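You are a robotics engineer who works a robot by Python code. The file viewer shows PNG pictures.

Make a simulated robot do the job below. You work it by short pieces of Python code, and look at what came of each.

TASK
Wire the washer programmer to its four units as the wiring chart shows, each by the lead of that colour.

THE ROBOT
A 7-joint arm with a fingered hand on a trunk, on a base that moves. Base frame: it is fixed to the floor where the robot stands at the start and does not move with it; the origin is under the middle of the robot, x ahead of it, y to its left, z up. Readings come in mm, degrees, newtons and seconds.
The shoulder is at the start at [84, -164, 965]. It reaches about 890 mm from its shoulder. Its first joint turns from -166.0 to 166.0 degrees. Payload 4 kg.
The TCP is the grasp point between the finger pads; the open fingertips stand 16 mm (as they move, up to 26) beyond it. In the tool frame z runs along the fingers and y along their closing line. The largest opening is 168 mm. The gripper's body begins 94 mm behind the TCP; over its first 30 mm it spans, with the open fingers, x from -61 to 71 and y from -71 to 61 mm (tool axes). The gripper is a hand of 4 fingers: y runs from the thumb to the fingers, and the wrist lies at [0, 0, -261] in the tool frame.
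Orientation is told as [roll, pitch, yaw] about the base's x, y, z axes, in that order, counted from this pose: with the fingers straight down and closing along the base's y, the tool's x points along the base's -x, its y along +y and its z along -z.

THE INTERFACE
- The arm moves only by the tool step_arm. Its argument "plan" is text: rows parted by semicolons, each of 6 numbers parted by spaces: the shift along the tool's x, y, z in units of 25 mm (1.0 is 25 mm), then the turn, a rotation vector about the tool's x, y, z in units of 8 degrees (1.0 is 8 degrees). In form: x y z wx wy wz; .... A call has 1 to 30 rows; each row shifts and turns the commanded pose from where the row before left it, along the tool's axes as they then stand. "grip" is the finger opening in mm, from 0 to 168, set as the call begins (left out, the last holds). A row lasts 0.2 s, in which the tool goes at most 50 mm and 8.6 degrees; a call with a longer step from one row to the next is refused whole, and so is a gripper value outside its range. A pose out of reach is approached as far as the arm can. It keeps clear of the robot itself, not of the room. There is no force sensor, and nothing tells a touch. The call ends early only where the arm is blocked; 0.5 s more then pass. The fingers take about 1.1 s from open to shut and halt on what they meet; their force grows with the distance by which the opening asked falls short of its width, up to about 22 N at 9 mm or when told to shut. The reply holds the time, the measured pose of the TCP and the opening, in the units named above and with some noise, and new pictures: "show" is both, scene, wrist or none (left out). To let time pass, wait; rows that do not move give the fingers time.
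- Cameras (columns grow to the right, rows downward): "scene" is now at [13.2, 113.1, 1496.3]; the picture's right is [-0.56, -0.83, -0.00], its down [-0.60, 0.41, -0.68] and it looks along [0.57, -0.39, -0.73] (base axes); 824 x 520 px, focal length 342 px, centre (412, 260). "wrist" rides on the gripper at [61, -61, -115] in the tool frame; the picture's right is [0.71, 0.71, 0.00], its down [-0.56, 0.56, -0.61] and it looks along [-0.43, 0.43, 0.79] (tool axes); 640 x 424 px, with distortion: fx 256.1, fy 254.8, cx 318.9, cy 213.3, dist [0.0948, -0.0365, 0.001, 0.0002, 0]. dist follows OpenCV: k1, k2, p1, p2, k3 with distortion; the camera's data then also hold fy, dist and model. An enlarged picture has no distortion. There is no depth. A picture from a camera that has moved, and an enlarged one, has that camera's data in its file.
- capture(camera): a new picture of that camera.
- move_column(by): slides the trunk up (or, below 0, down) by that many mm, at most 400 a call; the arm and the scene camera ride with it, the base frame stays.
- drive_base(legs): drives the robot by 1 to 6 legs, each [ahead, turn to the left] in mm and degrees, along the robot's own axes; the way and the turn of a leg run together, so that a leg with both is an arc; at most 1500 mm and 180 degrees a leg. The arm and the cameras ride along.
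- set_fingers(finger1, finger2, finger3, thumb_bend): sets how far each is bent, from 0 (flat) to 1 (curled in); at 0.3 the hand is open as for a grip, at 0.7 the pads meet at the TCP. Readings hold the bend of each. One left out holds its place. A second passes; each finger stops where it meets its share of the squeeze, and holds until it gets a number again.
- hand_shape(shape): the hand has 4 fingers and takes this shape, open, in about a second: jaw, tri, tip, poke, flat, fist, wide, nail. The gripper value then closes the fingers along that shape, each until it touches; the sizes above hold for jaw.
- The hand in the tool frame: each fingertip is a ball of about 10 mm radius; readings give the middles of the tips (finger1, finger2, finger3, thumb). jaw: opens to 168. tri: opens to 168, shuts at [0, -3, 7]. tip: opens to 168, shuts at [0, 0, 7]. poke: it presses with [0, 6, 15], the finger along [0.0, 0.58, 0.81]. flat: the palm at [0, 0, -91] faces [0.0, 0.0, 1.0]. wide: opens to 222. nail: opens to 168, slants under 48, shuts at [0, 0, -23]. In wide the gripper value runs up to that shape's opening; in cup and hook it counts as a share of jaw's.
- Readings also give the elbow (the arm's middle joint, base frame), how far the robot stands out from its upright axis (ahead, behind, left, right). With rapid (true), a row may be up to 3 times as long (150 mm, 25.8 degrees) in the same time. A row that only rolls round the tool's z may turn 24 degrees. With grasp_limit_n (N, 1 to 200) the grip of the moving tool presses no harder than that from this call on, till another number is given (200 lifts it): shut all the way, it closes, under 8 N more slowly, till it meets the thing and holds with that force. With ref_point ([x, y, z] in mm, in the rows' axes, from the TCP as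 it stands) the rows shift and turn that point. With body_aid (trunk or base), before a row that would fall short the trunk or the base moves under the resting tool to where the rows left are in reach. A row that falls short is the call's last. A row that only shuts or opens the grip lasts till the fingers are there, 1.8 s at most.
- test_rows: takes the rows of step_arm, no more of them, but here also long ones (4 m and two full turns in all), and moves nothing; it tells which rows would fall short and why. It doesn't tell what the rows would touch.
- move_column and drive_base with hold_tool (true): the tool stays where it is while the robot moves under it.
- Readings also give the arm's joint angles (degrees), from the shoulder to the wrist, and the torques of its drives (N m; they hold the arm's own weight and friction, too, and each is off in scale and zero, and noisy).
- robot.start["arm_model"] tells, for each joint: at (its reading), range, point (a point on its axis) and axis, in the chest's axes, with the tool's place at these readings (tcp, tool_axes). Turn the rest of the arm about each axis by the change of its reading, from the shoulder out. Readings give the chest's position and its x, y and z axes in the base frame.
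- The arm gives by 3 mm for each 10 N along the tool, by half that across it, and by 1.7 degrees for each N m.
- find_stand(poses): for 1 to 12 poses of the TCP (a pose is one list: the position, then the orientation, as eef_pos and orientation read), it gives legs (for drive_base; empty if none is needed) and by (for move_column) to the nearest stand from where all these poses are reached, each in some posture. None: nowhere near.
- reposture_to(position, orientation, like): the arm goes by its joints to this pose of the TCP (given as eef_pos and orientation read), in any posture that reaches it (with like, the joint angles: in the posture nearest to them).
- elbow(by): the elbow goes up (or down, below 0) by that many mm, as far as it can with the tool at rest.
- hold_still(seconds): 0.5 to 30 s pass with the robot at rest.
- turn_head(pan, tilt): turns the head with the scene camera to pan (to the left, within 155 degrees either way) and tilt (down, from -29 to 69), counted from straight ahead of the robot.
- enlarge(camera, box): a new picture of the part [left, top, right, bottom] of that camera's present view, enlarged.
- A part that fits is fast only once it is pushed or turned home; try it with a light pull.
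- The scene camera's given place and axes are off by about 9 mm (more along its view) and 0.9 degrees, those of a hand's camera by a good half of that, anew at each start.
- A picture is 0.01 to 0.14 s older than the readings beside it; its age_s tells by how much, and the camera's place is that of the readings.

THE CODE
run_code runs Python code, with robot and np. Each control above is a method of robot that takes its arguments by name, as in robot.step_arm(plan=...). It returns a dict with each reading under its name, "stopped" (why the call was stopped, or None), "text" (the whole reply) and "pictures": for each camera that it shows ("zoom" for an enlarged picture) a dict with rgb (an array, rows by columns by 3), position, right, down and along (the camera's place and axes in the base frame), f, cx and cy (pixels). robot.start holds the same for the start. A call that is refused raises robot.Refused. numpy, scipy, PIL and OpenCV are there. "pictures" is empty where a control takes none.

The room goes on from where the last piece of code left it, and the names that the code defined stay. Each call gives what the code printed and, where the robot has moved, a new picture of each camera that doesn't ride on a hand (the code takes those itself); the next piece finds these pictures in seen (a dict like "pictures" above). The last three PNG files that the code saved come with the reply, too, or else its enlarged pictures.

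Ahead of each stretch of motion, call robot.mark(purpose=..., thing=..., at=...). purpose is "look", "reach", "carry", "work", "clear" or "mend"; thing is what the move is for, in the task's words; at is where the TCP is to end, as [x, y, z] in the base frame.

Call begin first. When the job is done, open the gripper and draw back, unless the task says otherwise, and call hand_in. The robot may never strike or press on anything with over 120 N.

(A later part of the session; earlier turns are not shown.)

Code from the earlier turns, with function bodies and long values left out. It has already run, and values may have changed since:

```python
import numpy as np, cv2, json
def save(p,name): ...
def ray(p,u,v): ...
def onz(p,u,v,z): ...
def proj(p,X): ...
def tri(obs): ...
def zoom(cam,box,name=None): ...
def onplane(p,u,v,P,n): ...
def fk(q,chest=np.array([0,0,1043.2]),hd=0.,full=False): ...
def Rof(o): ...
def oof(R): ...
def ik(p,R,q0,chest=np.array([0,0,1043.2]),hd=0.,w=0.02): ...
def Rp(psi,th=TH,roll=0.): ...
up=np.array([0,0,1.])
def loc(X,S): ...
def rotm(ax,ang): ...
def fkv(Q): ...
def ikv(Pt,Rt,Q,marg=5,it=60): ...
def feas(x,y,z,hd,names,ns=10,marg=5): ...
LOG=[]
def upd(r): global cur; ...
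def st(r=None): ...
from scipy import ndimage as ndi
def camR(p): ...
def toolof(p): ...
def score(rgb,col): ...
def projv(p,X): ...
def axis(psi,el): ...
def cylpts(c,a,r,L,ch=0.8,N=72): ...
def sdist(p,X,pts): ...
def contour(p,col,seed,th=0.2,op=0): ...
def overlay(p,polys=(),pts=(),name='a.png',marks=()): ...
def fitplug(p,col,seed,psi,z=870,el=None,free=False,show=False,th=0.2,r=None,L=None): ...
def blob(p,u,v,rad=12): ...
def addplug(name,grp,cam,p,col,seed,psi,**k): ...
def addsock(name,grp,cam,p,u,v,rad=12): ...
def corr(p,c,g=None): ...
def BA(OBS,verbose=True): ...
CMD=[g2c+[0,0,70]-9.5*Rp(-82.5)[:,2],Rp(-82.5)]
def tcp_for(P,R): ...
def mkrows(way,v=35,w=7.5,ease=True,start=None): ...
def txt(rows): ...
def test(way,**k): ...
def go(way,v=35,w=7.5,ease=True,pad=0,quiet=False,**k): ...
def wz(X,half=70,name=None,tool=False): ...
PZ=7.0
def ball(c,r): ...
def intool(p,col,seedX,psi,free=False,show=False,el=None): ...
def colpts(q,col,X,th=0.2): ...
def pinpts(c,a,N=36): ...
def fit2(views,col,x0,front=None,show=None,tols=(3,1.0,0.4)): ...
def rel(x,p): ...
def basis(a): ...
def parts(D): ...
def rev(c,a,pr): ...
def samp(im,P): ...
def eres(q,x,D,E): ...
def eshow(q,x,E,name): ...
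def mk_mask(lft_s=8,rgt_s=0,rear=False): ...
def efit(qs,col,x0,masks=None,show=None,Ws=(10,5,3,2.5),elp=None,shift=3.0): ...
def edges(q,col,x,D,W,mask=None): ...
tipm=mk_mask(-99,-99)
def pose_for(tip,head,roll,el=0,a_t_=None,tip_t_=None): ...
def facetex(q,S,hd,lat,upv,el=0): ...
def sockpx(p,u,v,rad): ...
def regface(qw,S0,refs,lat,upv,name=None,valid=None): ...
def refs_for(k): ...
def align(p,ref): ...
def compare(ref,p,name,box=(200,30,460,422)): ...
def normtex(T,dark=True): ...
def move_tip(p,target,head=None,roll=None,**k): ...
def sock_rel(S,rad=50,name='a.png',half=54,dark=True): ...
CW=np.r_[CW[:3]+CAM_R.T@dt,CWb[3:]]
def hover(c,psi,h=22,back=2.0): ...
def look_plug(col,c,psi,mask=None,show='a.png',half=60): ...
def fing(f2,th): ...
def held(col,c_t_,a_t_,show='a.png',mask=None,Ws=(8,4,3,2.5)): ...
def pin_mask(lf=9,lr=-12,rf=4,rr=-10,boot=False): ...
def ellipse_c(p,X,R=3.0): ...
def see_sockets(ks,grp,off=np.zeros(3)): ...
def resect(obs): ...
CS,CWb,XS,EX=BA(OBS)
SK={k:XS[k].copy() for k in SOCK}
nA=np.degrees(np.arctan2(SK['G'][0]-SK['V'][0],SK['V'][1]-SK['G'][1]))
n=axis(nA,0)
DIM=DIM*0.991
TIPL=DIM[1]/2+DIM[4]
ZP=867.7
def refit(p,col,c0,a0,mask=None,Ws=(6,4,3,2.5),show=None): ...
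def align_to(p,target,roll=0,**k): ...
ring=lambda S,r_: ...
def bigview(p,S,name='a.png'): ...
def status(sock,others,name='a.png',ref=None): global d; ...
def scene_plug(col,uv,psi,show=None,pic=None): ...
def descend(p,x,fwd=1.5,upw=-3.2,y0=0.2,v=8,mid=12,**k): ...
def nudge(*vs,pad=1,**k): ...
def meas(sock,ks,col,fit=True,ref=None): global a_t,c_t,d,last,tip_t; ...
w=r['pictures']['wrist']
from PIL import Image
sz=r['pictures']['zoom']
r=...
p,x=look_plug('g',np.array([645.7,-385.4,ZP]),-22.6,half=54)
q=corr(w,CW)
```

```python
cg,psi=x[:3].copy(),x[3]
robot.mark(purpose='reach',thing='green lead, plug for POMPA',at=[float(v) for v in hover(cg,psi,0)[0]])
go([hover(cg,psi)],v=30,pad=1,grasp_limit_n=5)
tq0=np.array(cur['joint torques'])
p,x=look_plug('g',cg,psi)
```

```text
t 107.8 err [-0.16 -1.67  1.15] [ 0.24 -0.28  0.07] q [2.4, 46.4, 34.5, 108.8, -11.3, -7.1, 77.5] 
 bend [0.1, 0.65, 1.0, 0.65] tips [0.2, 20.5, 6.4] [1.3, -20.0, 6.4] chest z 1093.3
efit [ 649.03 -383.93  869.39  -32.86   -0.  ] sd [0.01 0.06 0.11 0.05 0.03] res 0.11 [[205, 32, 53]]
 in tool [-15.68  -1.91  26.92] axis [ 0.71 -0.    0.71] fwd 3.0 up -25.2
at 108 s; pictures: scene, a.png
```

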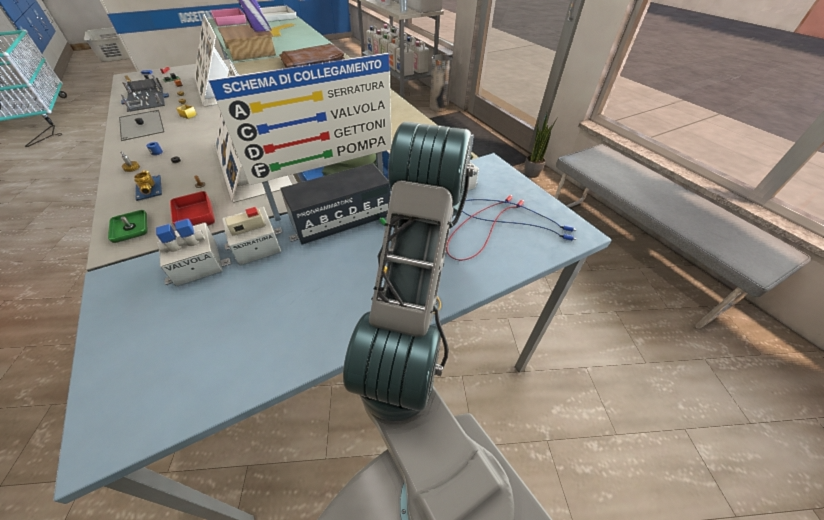

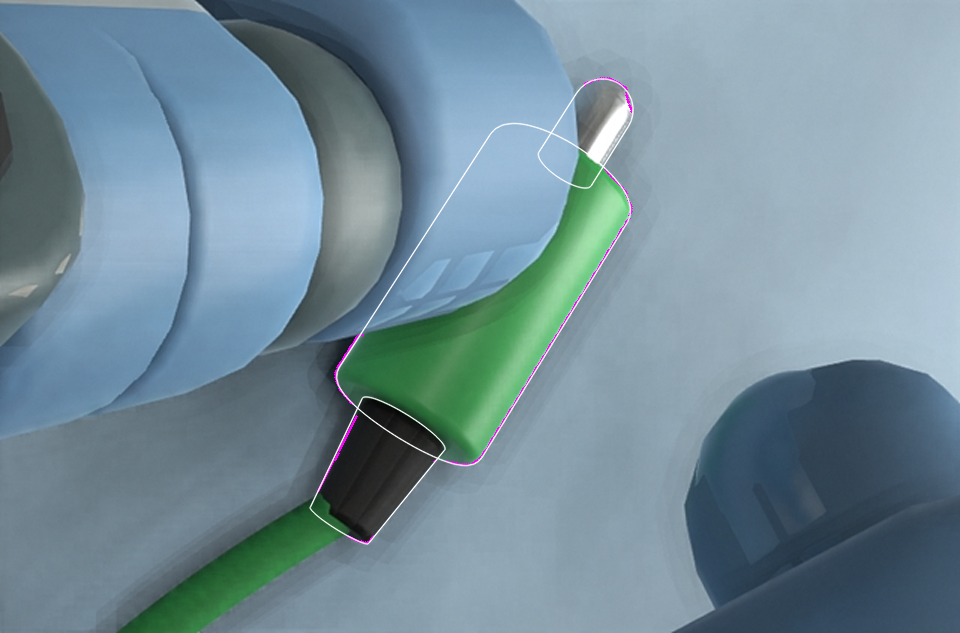

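```python
descend(p,x,fwd=1.5,upw=-3.1)
tq0=np.array(cur['joint torques'])
fing(0.74,0.74)
robot.mark(purpose='carry',thing='green lead, plug for POMPA',at=[float(v) for v in SK['P']-15*n])
nudge((0,0,-3.5),(0,0,0),(0,0,8),(0,0,10),(0,0,10),(0,0,5),pad=0,grasp_limit_n=10)
p,xh,c_t,a_t=held('g',np.array([-1.,0,10.]),np.array([.707,0,.707]),mask=pin_mask())
```

```text
descend [  2.47   1.07 -22.06]
t 109.0 err [-0.73  0.36  2.71] [ 0.12 -0.08  0.06] q [2.4, 46.0, 38.1, 108.3, -11.1, -10.3, 77.1] 
 bend [0.11, 0.65, 1.0, 0.65] tips [0.2, 20.5, 6.4] [1.3, -20.0, 6.4] chest z 1093.3
bend [0.12, 0.67, 1.0, 0.68] [ 0.3 16.   6.3] [ -0.3 -14.9   7.4] dist 30.9 dq [ 0.01  0.09  0.18 -0.14  0.13  0.01 -0.04] None
t 111.8 None err [0.73 0.53 0.71] tips [0.3, 16.0, 6.3] [-0.1, -11.9, 6.4] dq [ 0.54 -0.31  0.94 -0.88  0.15  0.01  0.03]
efit [ 649.28 -386.11  898.63  -35.18    1.36] sd [0.01 0.07 0.11 0.11 0.2 ] res 0.26 [[153, 36, 0]]
 in tool [-0.64  0.66 11.83] axis [0.72 0.04 0.69] fwd 3.0 up -3.9
at 112 s; pictures: scene, a.png
```

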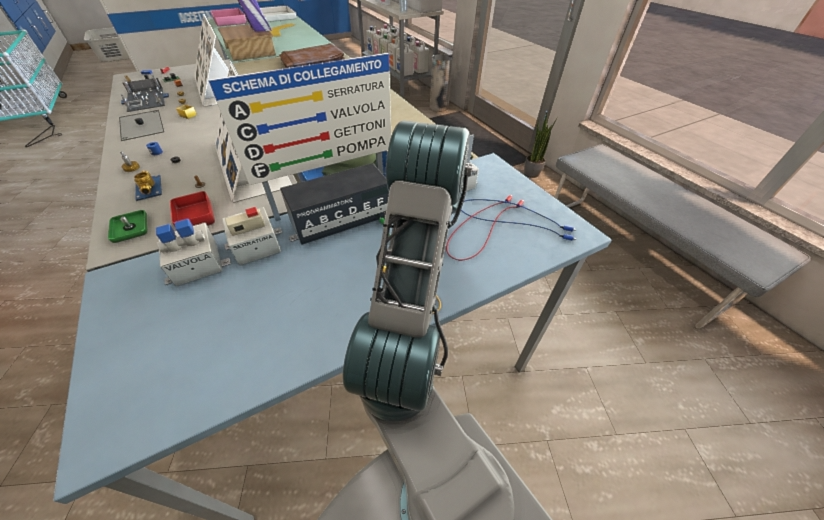

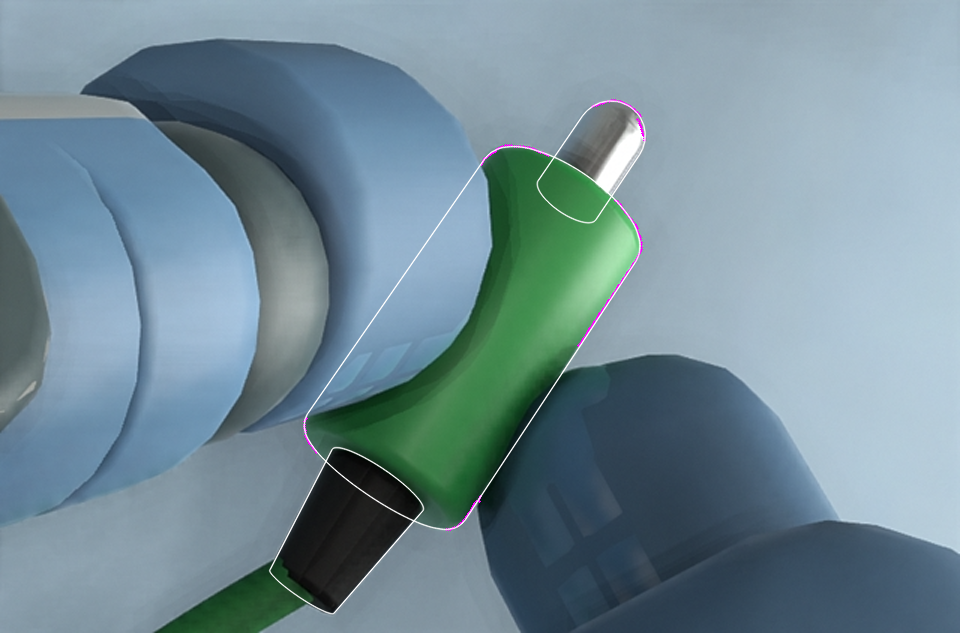

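```python
tip_t=c_t+TIPL*a_t; ref=p
way=[pose_for(SK['P']-36*n+[0,0,1.5],nA,-40),pose_for(SK['P']-9*n,nA,-40)]
test(way)
print(loc(CMD[0]+CMD[1]@tip_t,SK['P']))
```

```text
9 rows: every row is in reach
fingertips at the last pose, as now bent (base frame): [[772.0, -358.0, 978.0], [690.0, -428.0, 914.0], [671.0, -377.0, 950.0], [691.0, -407.0, 896.0]]
[-59.52  20.17  -3.83]
at 112 s; pictures: scene
```

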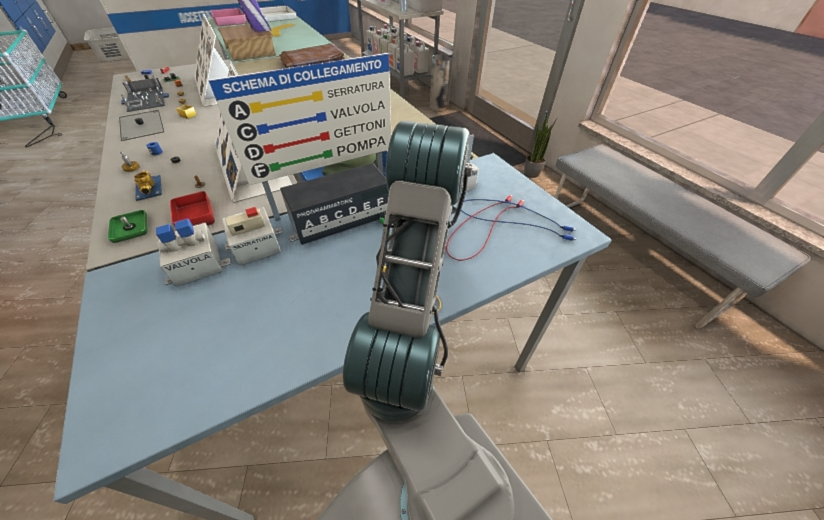

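```python
go(way,v=20,pad=2,grasp_limit_n=8)
tq0=np.array(cur['joint torques'])
fing(0.74,0.74)
pb,xh,c2,a2=held('g',c_t,a_t,mask=pin_mask(),show='b.png')
print('tip before',tip_t,'now',c2+TIPL*a2)
pf=wz(SK['P']+[0,0,10],110,'a.png')
```

```text
t 114.2 err [0.04 0.48 0.24] [ 0.24 -0.16 -0.34] q [4.1, 38.9, 41.2, 102.9, -3.9, -19.1, 34.8] 
 bend [0.0, 0.68, 1.0, 0.69] tips [0.3, 16.0, 6.3] [-0.1, -11.9, 6.4] chest z 1093.3
bend [0.0, 0.69, 1.0, 0.74] [ 0.3 11.6  6. ] [-0.1 -4.8  3.8] dist 16.6 dq [ 0.57 -0.35  0.3  -0.35  0.03  0.11 -0.01] None
Traceback (most recent call last):
  File "code47", line 5, in held
    x=efit([corr(p,CW)],col,np.r_[t+Rt@c_t_,np.degrees(np.arctan2(aw[1],aw[0])),np.degrees(np.arcsin(aw[2]))],[mask or mk_mask(9,2)],Ws=Ws,show=[show] if show else None); c,a=rel(x,p); return p,x,c,a
  File "code31", line 17, in efit
    s=least_squares(f,x,loss='cauchy',f_scale=max(W/6,.4)); x=s.x
  File "code31", line 16, in <lambda>
    f=lambda y: np.concatenate([eres(sh(i,y),y,DIM,E[i]) for i in range(len(qs))]+[y[5:]/shift]+([[(y[4]-elp[0])/elp[1]]] if elp else []))
                                ~~~~^^^^^^^^^^^^^^^^^^^^
  File "code30", line 44, in eres
    a=axis(x[3],x[4]); return np.concatenate([sdist(q,rev(x[:3],a,p),e)*w for p,e,w in zip(parts(D),E,(1,.7,.7)) if len(e)])
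                              ~~~~~~~~~~~~~~^^^^^^^^^^^^^^^^^^^^^^^^^^^^^^^^^^^^^^^^^^^^^^^^^^^^^^^^^^^^^^^^^^^^^^^^^^^^^^^^
ValueError: need at least one array to concatenate
at 115 s; pictures: scene, 414_zoom.png
```

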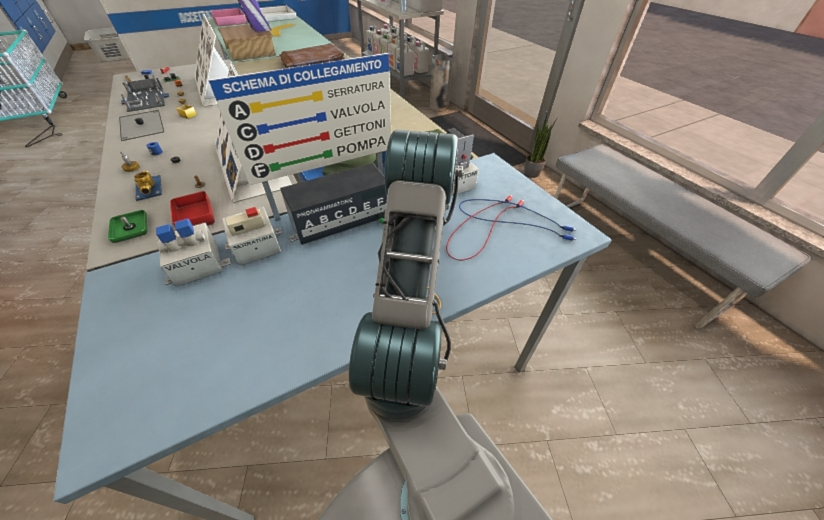

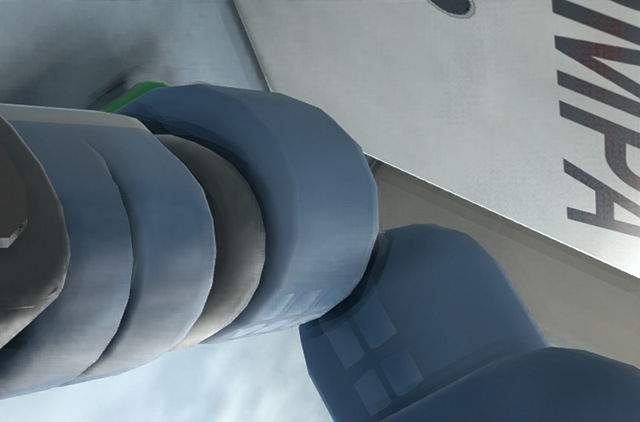

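```python
print(cur['fingertips'],cur['bend'])
w=robot.capture(camera='wrist')['pictures']['wrist']
Image.fromarray(w['rgb']).resize((1280,848),Image.LANCZOS).save('w.png')
sz=zoom('scene',[350,170,510,290],'sz.png')
```

```text
[[125.9, 0.4, -14.1], [0.3, 11.6, 6.0], [23.3, 0.7, -52.2], [-0.1, -4.8, 3.8]] [0.0, 0.69, 1.0, 0.74]
at 115 s; pictures: w.png, sz.png
```

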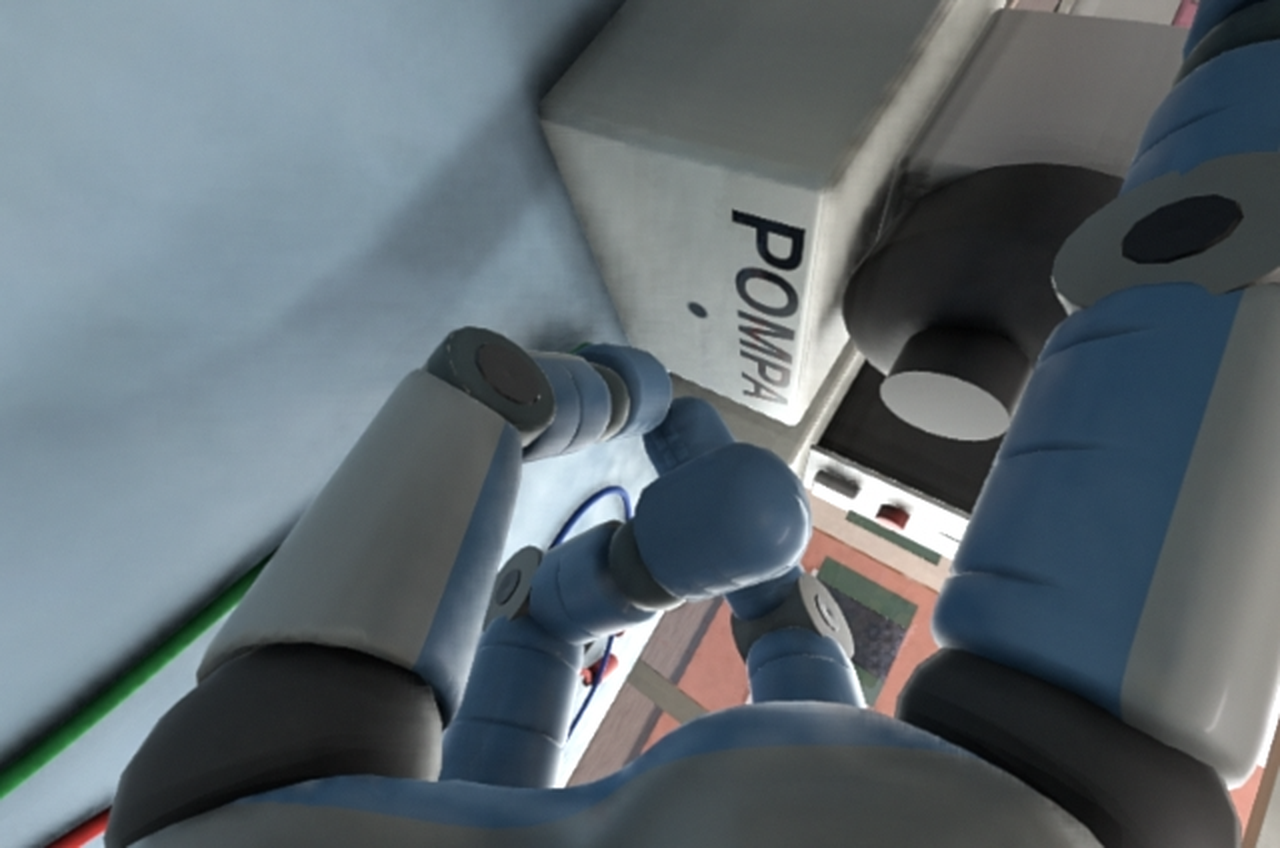

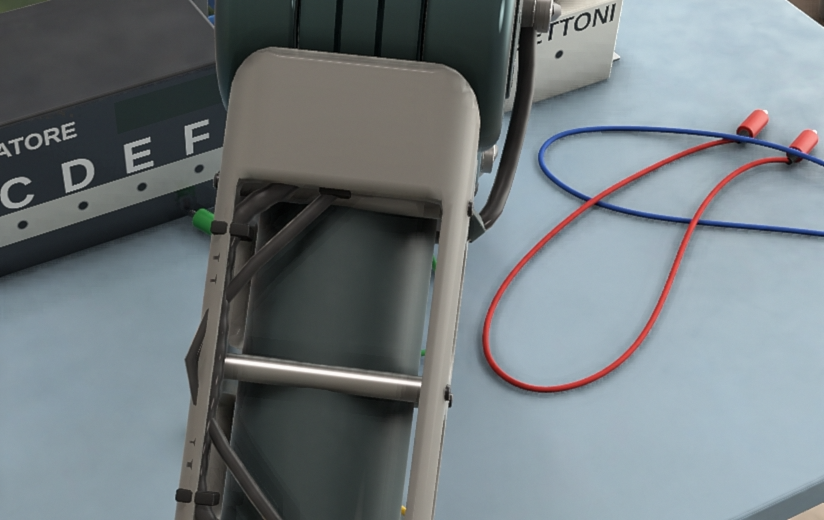

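```python
q=corr(w,CW)
for uv in [(578,348),(270,560),(200,620),(100,700),(0,780)]:
    print('green',uv,onz(q,uv[0]/2,uv[1]/2,862.7 if uv[0]<500 else 872))
qs=corr(sz,CS)
for uv in [(435,265),(424,353),(203,220)]: print('green s',onz(qs,*uv,862.7))
for uv in [(545,390),(505,378),(487,345),(495,300),(530,255),(590,205),(620,360),(660,300)]: print('red',onz(qs,*uv,862.7))
R=Rp(-12)
way=[(tcp_for((640,-385,915),Rp(-8,45,-20)),Rp(-8,45,-20)),(tcp_for((600,-322,897),R),R)]
test(way,v=30)
test(way+[(tcp_for((585,-315,872),R),R),(tcp_for((455,-288,872),R),R)],v=30)
```

```text
green (578, 348) [ 697.37 -420.01  872.  ]
green (270, 560) [ 611.01 -379.53  862.7 ]
green (200, 620) [ 596.55 -374.29  862.7 ]
green (100, 700) [ 580.01 -366.79  862.7 ]
green (0, 780) [ 565.36 -359.49  862.7 ]
green s [ 605.62 -381.3   862.7 ]
green s [ 542.36 -324.99  862.7 ]
green s [ 731.73 -274.94  862.7 ]
red [ 474.81 -368.31  862.7 ]
red [ 496.65 -354.08  862.7 ]
red [ 525.94 -362.92  862.7 ]
red [ 556.18 -393.52  862.7 ]
red [ 578.22 -441.44  862.7 ]
red [ 596.24 -510.91  862.7 ]
red [ 468.76 -424.94  862.7 ]
red [ 496.09 -484.6   862.7 ]
7 rows: every row is in reach
fingertips at the last pose, as now bent (base frame): [[672.0, -337.0, 1002.0], [596.0, -333.0, 899.0], [575.0, -317.0, 956.0], [599.0, -317.0, 900.0]]
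12 rows: every row is in reach
fingertips at the last pose, as now bent (base frame): [[526.0, -303.0, 977.0], [451.0, -299.0, 874.0], [430.0, -283.0, 931.0], [453.0, -282.0, 875.0]]
at 115 s; pictures: scene
```

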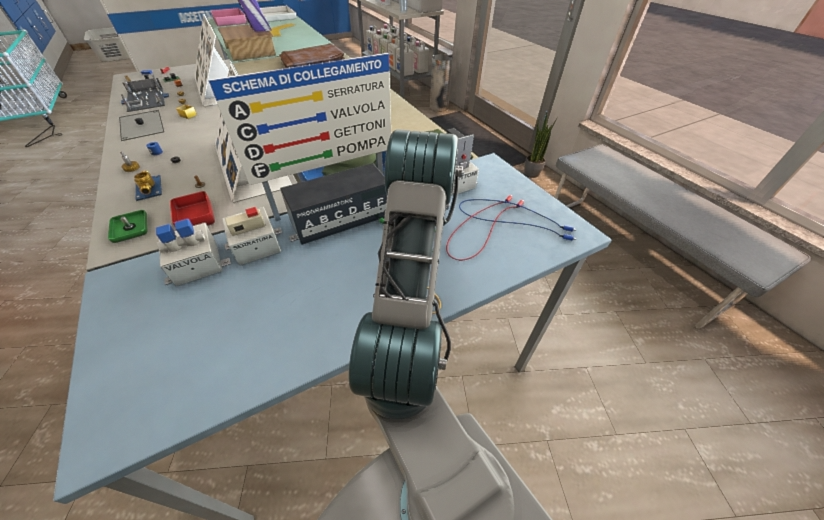

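```python
robot.mark(purpose='mend',thing='green lead',at=[450.,-287.,877.])
fing(0.655,0.655)
R=Rp(-12)
go(way+[(tcp_for((588,-316,876),R),R),(tcp_for((575,-313,872.2),R),R)],v=30,grasp_limit_n=6)
print(np.array(cur['eef_pos'])+PZ*R[:,2])
go([(tcp_for((455,-288,872.2),R),R),(tcp_for((462,-290,900),R),R)],v=18)
w=robot.capture(camera='wrist')['pictures']['wrist']
Image.fromarray(w['rgb']).resize((1280,848),Image.LANCZOS).save('w.png')
sz=zoom('scene',[350,180,510,300],'sz.png')
```

```text
bend [0.0, 0.65, 1.0, 0.65] [-1.1 20.1  5.9] [ -0.5 -18.1   6.2] dist 38.2 dq [ 0.49 -0.36  0.24 -0.25  0.04  0.1   0.  ] None
t 118.8 err [ 0.14 -0.13 -1.05] [ 0.03 -0.21 -0.13] q [10.3, 53.5, 29.8, 129.5, -34.3, -9.3, 42.1] 
 bend [0.0, 0.65, 1.0, 0.65] tips [-1.1, 20.1, 5.9] [0.2, -20.4, 7.5] chest z 1092.9
[ 575.14 -313.13  871.15]
t 121.5 err [-1.06  0.47  0.65] [-0.02 -0.1  -0.2 ] q [3.1, 87.3, 19.6, 141.6, -44.1, 5.3, 21.4] 
 bend [0.0, 0.65, 1.0, 0.65] tips [-1.1, 20.1, 5.9] [-0.5, -20.8, 6.3] chest z 1092.9
at 121 s; pictures: scene, w.png, sz.png
```

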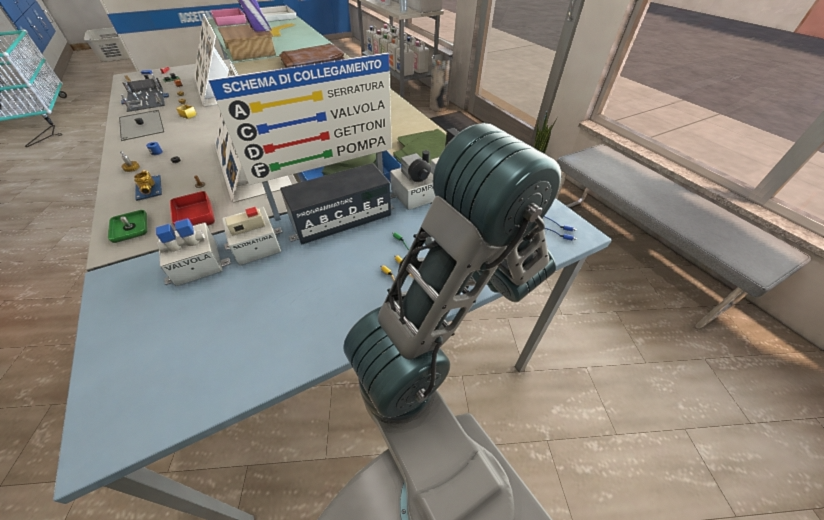

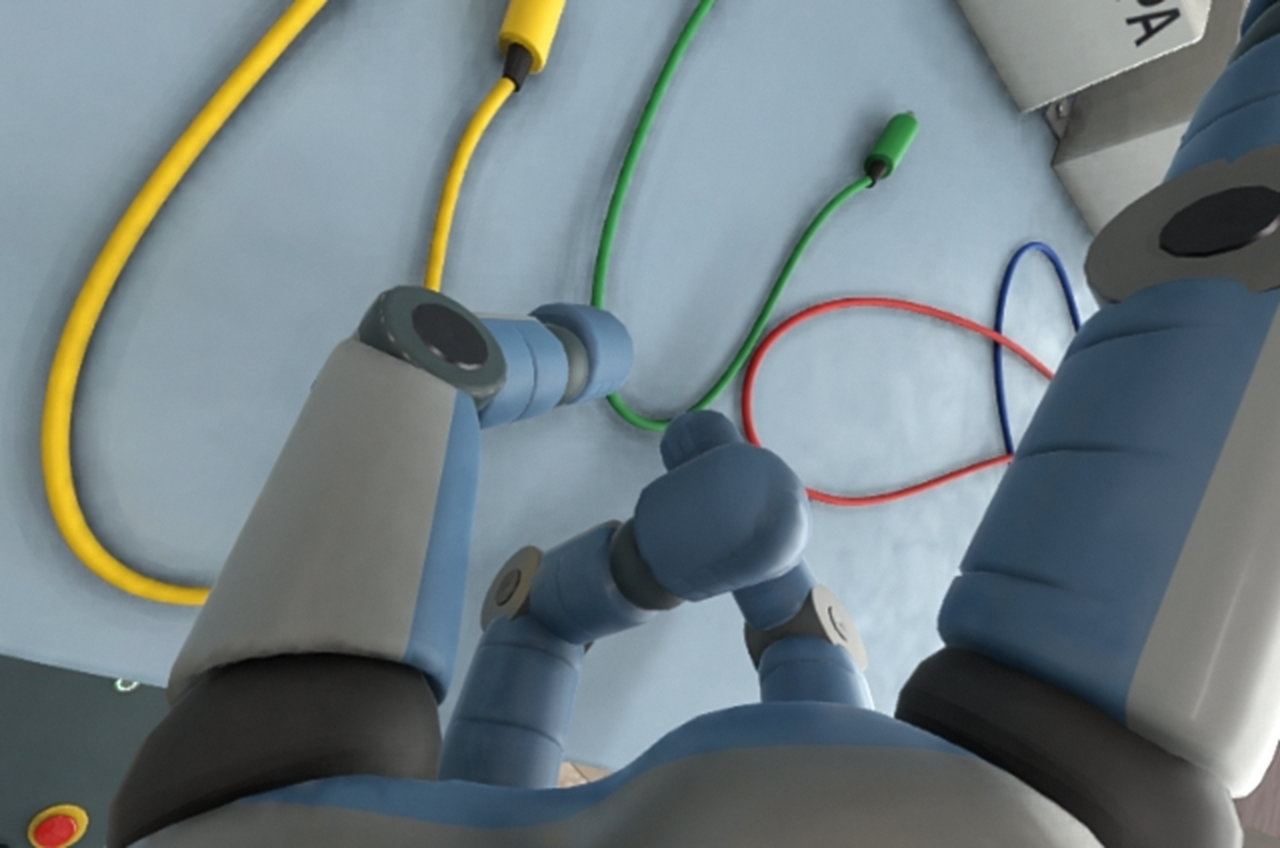

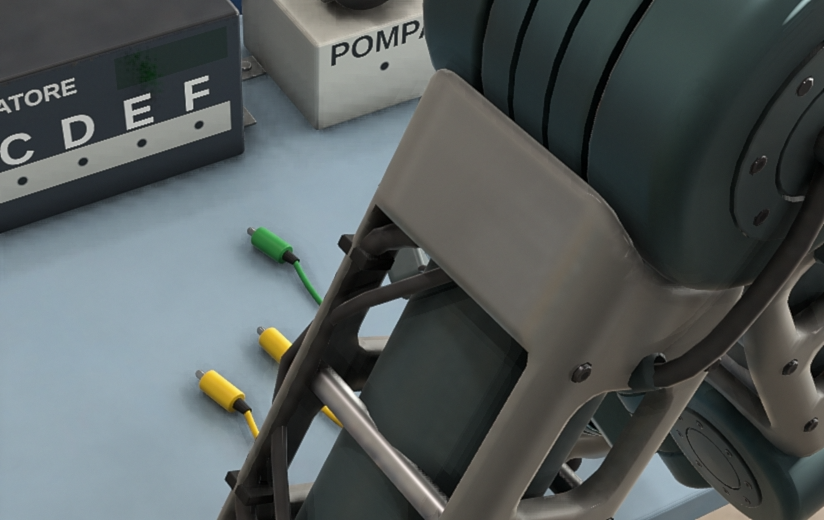

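```python
q=corr(w,CW); c0=onz(q,892/2,146/2,ZP); print(c0)
p,xg2=look_plug('g',c0,-15,half=54,show='a.png')
cg1,psi1=scene_plug('g',(350+270/824*160,180+243/520*120),10,show='b.png')
print(loc(cg1,SK['F']),loc(xg2[:3],SK['P']))
test([hover(cg1,psi1)])
```

```text
[ 634.4  -386.63  867.7 ]
efit [ 630.15 -383.06  870.41  -13.76    0.24] sd [0.18 0.15 0.15 0.08 0.12] res 0.17 [[282, 27, 22]]
 in tool [106.73  53.36 159.77] axis [0.71 0.03 0.71] fwd 183.5 up -32.6
efit [ 647.73 -277.64  860.96   11.79    0.  ] sd [2.48 1.48 2.6  0.27 0.01] res 0.07 [[80, 10, 9]]
 on table [ 641.47 -273.77  867.7 ] psi 11.8
[-97.74  -4.92 -33.2 ] [-98.53  30.74 -30.5 ]
7 rows: every row is in reach
fingertips at the last pose, as now bent (base frame): [[711.0, -259.0, 1005.0], [642.0, -294.0, 894.0], [615.0, -279.0, 952.0], [634.0, -255.0, 894.0]]
at 121 s; pictures: scene, a.png, b.png
```

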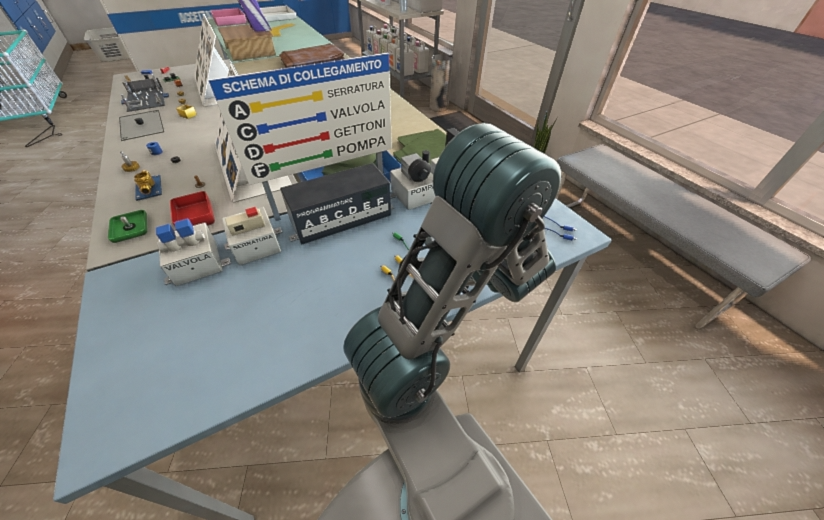

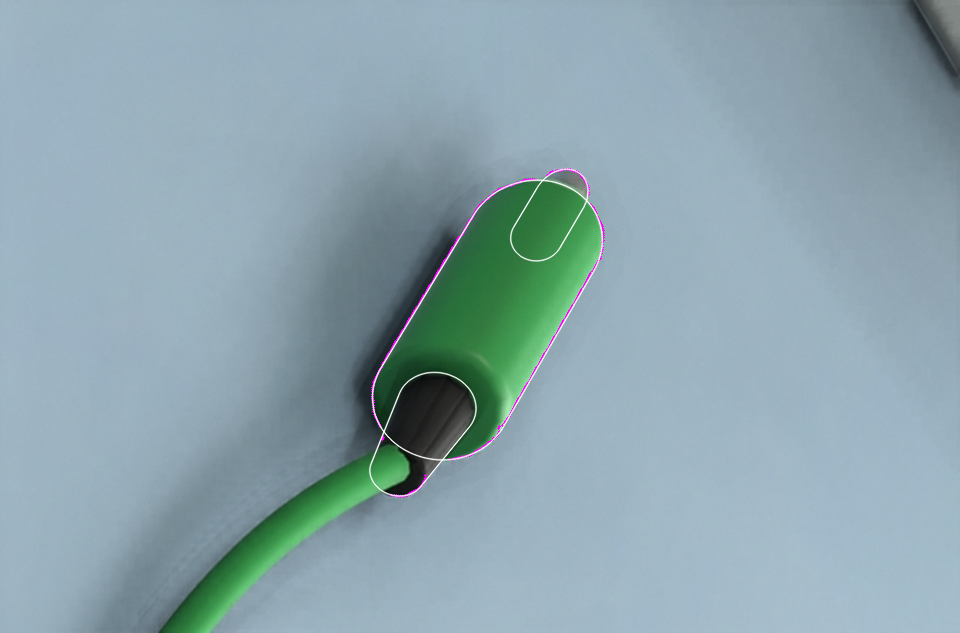

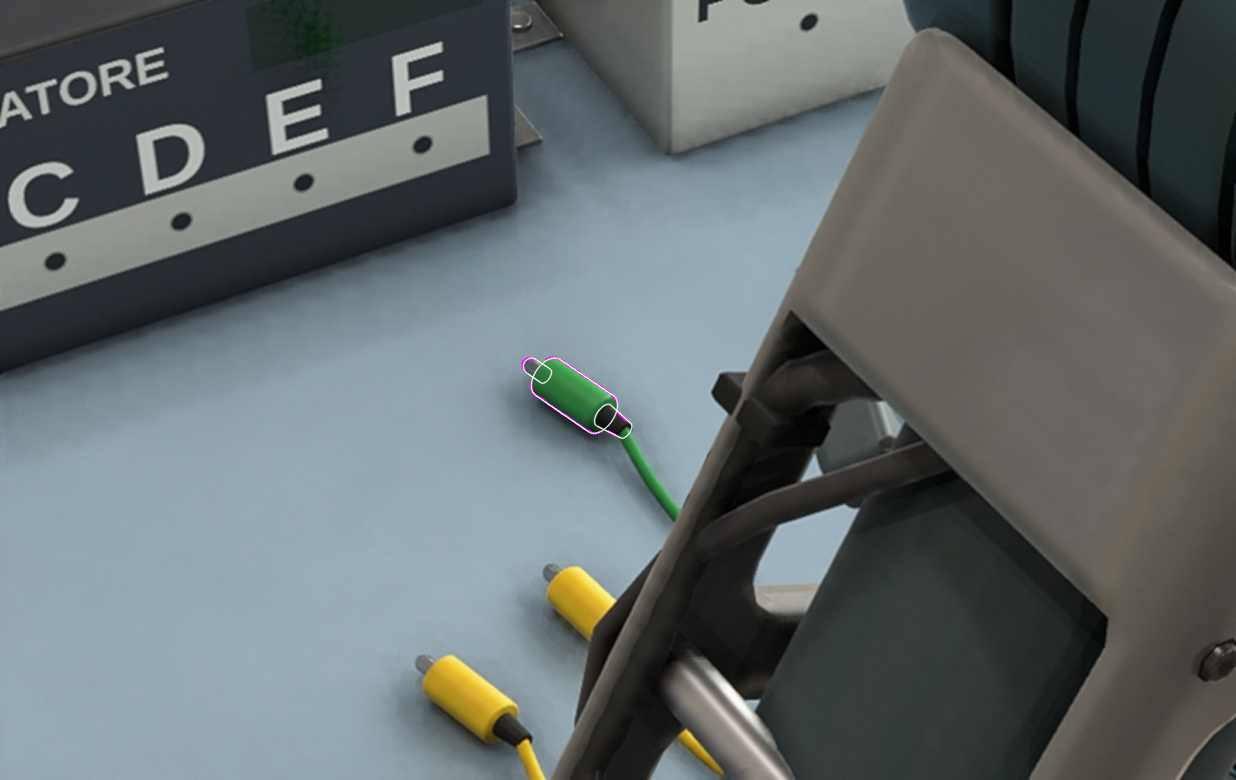

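```python
robot.mark(purpose='reach',thing='green lead, plug for F',at=[float(v) for v in hover(cg1,psi1,0)[0]])
go([hover(cg1,psi1)],v=35,pad=1)
p,x=look_plug('g',cg1,psi1)
print(cur['joint torques'])
```

```text
t 123.5 err [ 0.63 -0.21  0.65] [-0.14 -0.03  0.07] q [2.4, 58.7, 39.1, 104.8, -44.2, 14.3, 36.9] 
 bend [0.0, 0.65, 1.0, 0.65] tips [-1.1, 20.1, 5.9] [-0.5, -20.8, 6.3] chest z 1093.4
efit [ 639.92 -275.42  863.91   11.88   -0.  ] sd [0.13 0.11 0.29 0.06 0.03] res 0.07 [[125, 13, 30]]
 in tool [-21.34  -1.39  27.71] axis [ 0.7  -0.    0.71] fwd -0.4 up -29.7
[0.25, 0.8, -13.19, -4.06, -1.59, -0.76, -0.08]
at 123 s; pictures: scene, a.png
```

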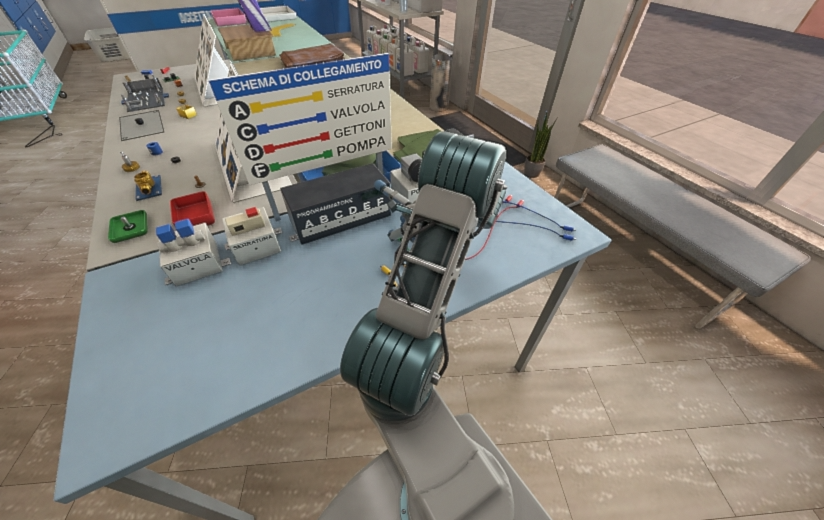

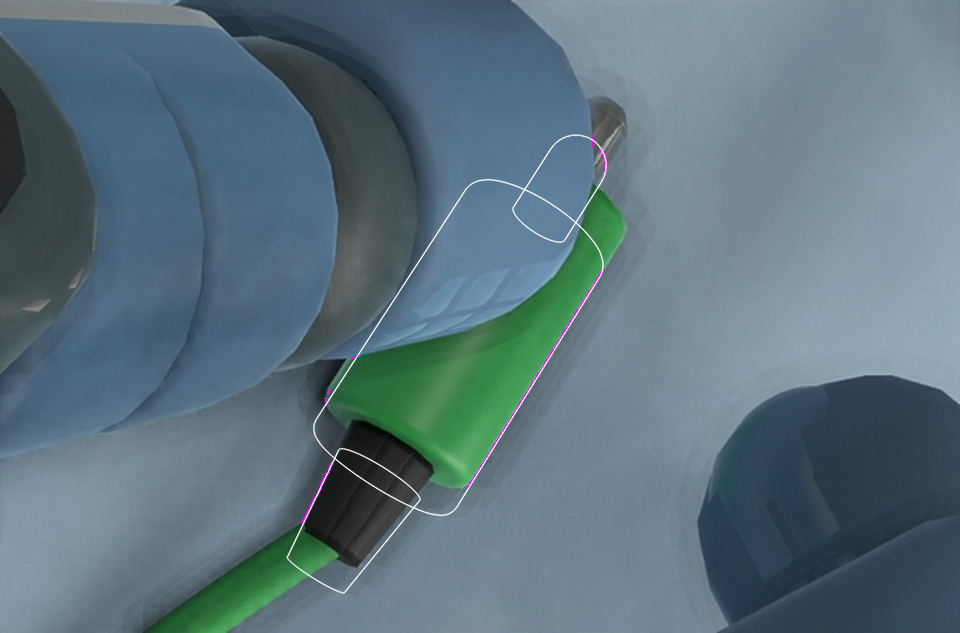

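```python
import io,contextlib
def look_plug(col,c,psi,mask=None,show='a.png',half=60,p=None):
    p=p or wz(c,half); q=corr(p,CW); u,v=projv(q,c)[0]; S=score(p['rgb'],col); m=ndi.binary_erosion(S>.22,iterations=14); lab,k=ndi.label(m)
    cs=np.array(ndi.center_of_mass(m,lab,range(1,k+1)))[:,::-1]; uv=cs[np.argmin(np.linalg.norm(cs-[u,v],axis=1))]
    X0=onz(q,*uv,ZP); a=axis(psi,0); l=np.cross(up,a); best=None
    for s,t_ in [(0,0),(3,1.5),(6,1.5),(3,3),(-2,1)]:
        try:
            with contextlib.redirect_stdout(io.StringIO()):
                y=efit([q],col,np.r_[X0+s*a+t_*l,psi,0],[mask or tipm],Ws=(16,8,4,2.5),elp=(0,.05))
            E=edges(q,col,y,DIM,3,mask or tipm); sc=(np.abs(eres(q,y,DIM,E))<.6).sum()
        except Exception as e: continue
        if best is None or sc>best[0]: best=(sc,y)
    x=efit([q],col,best[1],[mask or tipm],Ws=(3,2.5),elp=(0,.05),show=[show] if show else None); rel(x,p); return p,x
p,x=look_plug('g',cg1,psi1,p=p)
```

```text
efit [ 640.82 -272.62  869.69   11.94    0.01] sd [0.04 0.04 0.11 0.04 0.03] res 0.12 [[209, 30, 56]]
 in tool [-16.2   -3.93  24.67] axis [ 0.7  -0.    0.71] fwd 1.0 up -23.9
at 123 s; pictures: a.png
```

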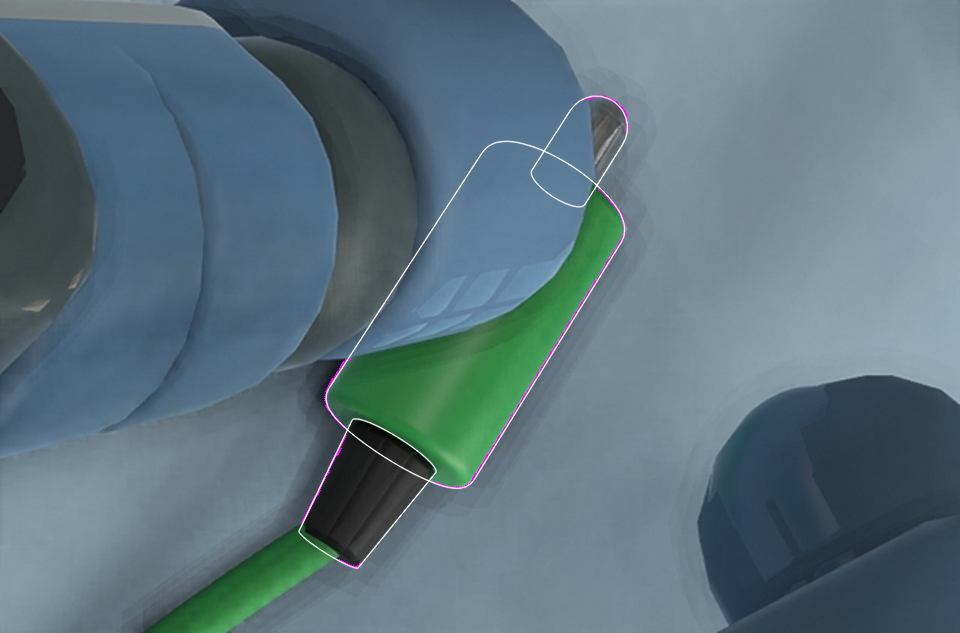

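```python
tq0=np.array(cur['joint torques'])
descend(p,x,fwd=1.5,upw=-2.6,y0=-0.3)
print('dq',np.array(cur['joint torques'])-tq0)
p1,x1,c1,a1=held('g',np.array([-1.,0,10.]),np.array([.707,0,.707]),mask=tipm)
print(np.array(cur['eef_pos'])+PZ*CMD[1][:,2])
```

```text
descend [ -1.1    3.39 -21.36]
t 124.7 err [-0.07 -0.1  -0.99] [-0.14 -0.03  0.07] q [2.3, 58.8, 42.0, 105.5, -43.7, 11.7, 34.4] 
 bend [0.0, 0.65, 1.0, 0.65] tips [-1.1, 20.1, 5.9] [-0.5, -20.8, 6.3] chest z 1093.5
dq [-0.04  0.04  0.06  0.18  0.16  0.04  0.01]
efit [ 641.02 -271.96  868.5    12.16    0.62] sd [0.03 0.02 0.05 0.09 0.17] res 0.1 [[386, 32, 69]]
 in tool [-0.53 -0.39 10.64] axis [ 0.71 -0.    0.7 ] fwd 2.2 up -2.9
[ 638.35 -270.89  870.65]
at 125 s; pictures: scene, a.png
```

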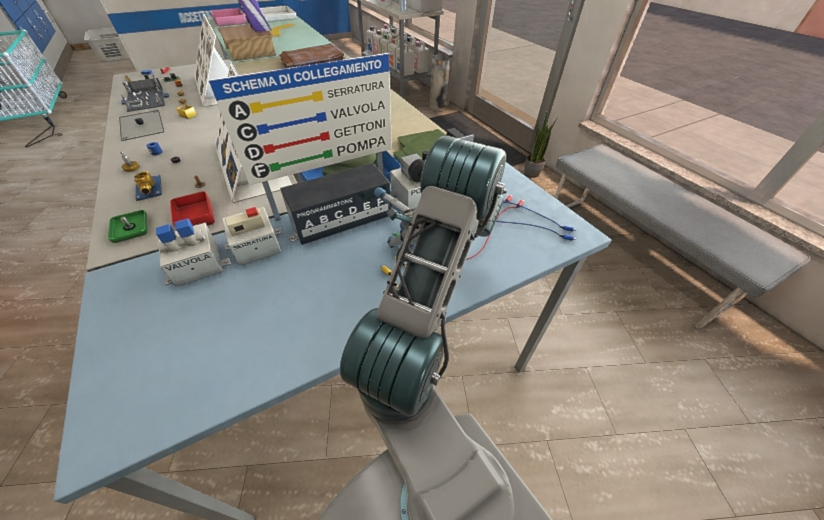

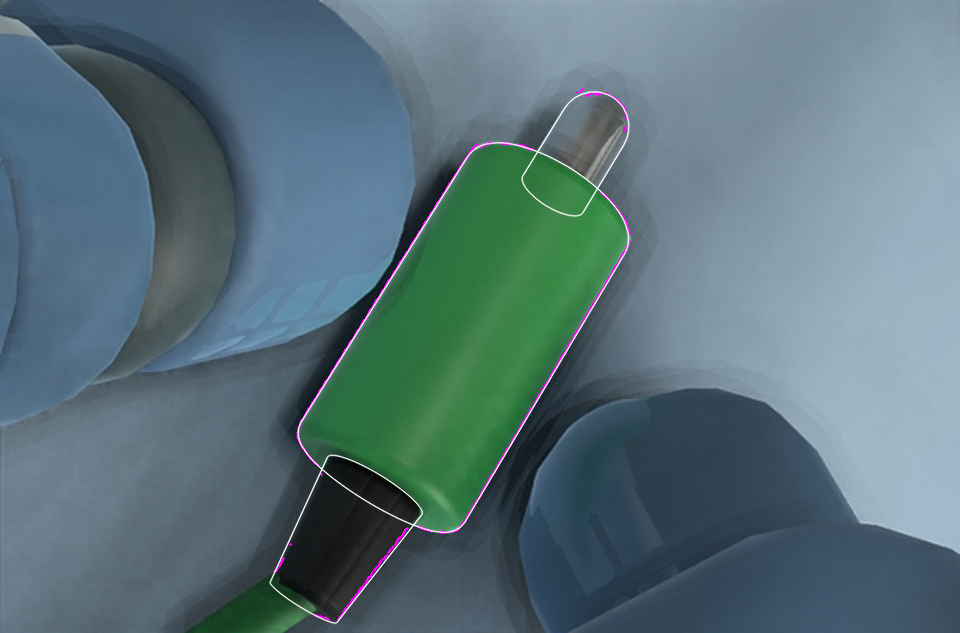

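```python
tq0=np.array(cur['joint torques'])
fing(0.74,0.74)
pA=wz([1,0,12],60,tool=True)
nudge((0,0,-4),(0,0,-3),pad=1)
pB=wz([1,0,12],60,tool=True)
cA,aA=refit(pA,'g',c1,a1,show='a.png'); cB,aB=refit(pB,'g',c1,a1,show='b.png')
```

```text
bend [0.0, 0.69, 1.0, 0.66] [ 0.1 12.7  5.2] [ -0.4 -17.3   6.9] dist 30.1 dq [ 0.43 -0.16 -0.26 -0.24  0.02  0.09  0.04] None
t 126.9 None err [-0.67  0.04  7.31] tips [0.1, 11.0, 5.5] [0.0, -16.7, 5.4] dq [ 0.89 -0.05  5.34  2.18  3.05  1.22 -0.07]
efit [ 639.96 -269.07  869.12   13.47   -1.32] sd [0.04 0.03 0.08 0.1  0.19] res 0.15 [[179, 35, 0]]
 in tool [-0.21 -3.26 10.01] axis [ 0.69 -0.03  0.73] fwd 2.0 up -2.3
 tip [15.08 -3.87 26.13]
efit [ 642.28 -270.33  863.1     7.44    1.35] sd [0.14 0.1  0.27 0.23 0.46] res 0.42 [[34, 17, 0]]
 in tool [-2.18  0.13 15.9 ] axis [0.71 0.08 0.7 ] fwd 4.7 up -7.8
 tip [13.66  1.95 31.38]
at 127 s; pictures: scene, a.png, b.png
```

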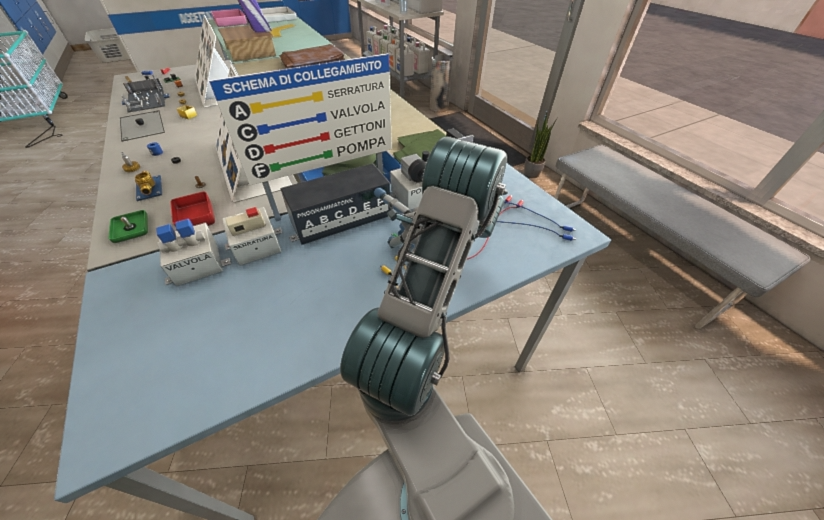

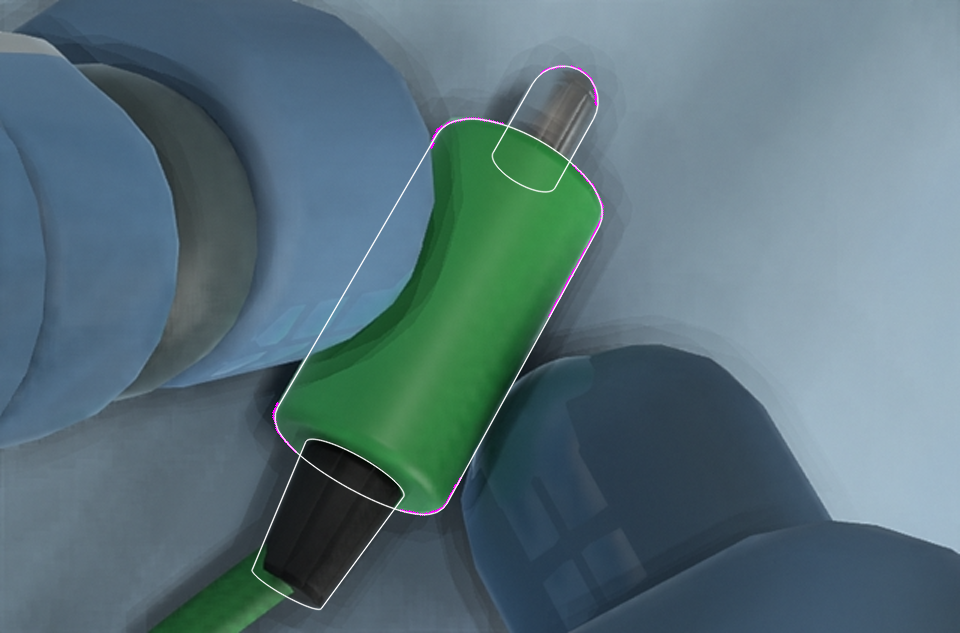

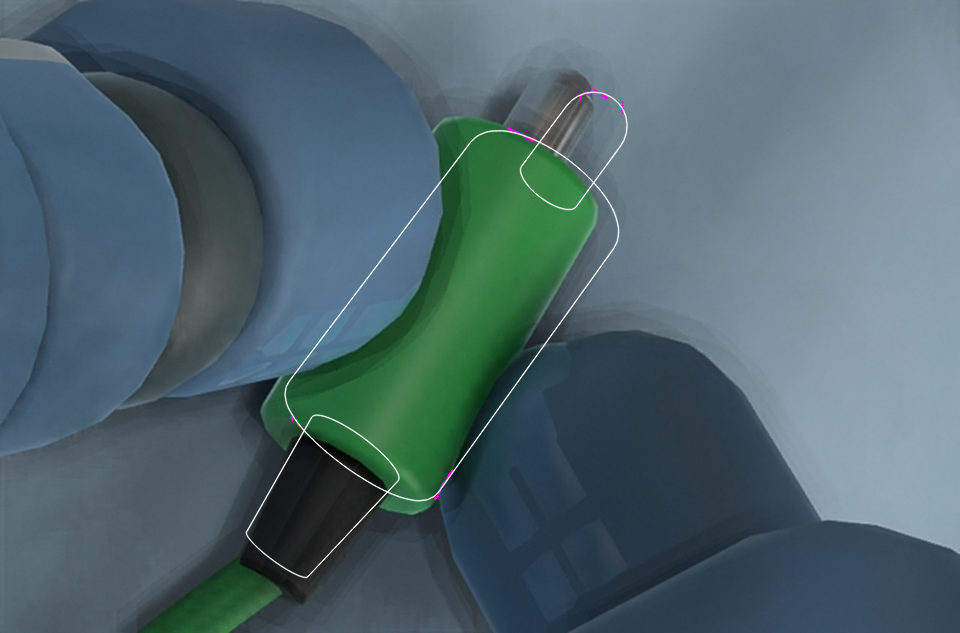

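```python
cB,aB=refit(pB,'g',cA,aA,Ws=(10,6,4,2.5))
robot.mark(purpose='carry',thing='green lead, plug for F',at=[float(v) for v in SK['F']-15*n])
nudge((0,0,7),(0,0,10),(3,0,12),(5,0,11),pad=0)
pC=wz([1,0,12],60,tool=True); cC,aC=refit(pC,'g',cB,aB,Ws=(12,8,4,2.5),show='a.png')
import time; time.sleep(2.0)
pD=wz([1,0,12],60,tool=True); cD,aD=refit(pD,'g',cC,aC,Ws=(8,4,2.5),show='b.png')
```

```text
efit [ 638.05 -266.94  869.04   12.25   -0.43] sd [0.03 0.03 0.08 0.11 0.2 ] res 0.18 [[173, 31, 0]]
 in tool [-0.32 -4.09  9.31] axis [ 0.69 -0.    0.72] fwd 1.4 up -1.9
 tip [15.08 -4.13 25.34]
t 128.2 None err [-0.68  0.52  0.41] tips [0.4, 9.2, 4.4] [0.1, -19.1, 7.7] dq [ 0.58 -0.57 -0.23 -0.86 -0.12  0.06  0.07]
efit [ 647.96 -267.16  905.02    7.25    3.36] sd [0.08 0.06 0.14 0.1  0.19] res 0.23 [[180, 38, 0]]
 in tool [-0.47 -4.46 10.72] axis [0.74 0.08 0.66] fwd 2.3 up -3.0
 tip [16.06 -2.68 25.47]
efit [ 648.07 -267.23  904.84    7.29    3.43] sd [0.07 0.05 0.13 0.09 0.19] res 0.21 [[180, 38, 0]]
 in tool [-0.54 -4.37 10.91] axis [0.74 0.08 0.66] fwd 2.4 up -3.1
 tip [16.02 -2.6  25.64]
at 128 s; pictures: scene, a.png, b.png
```

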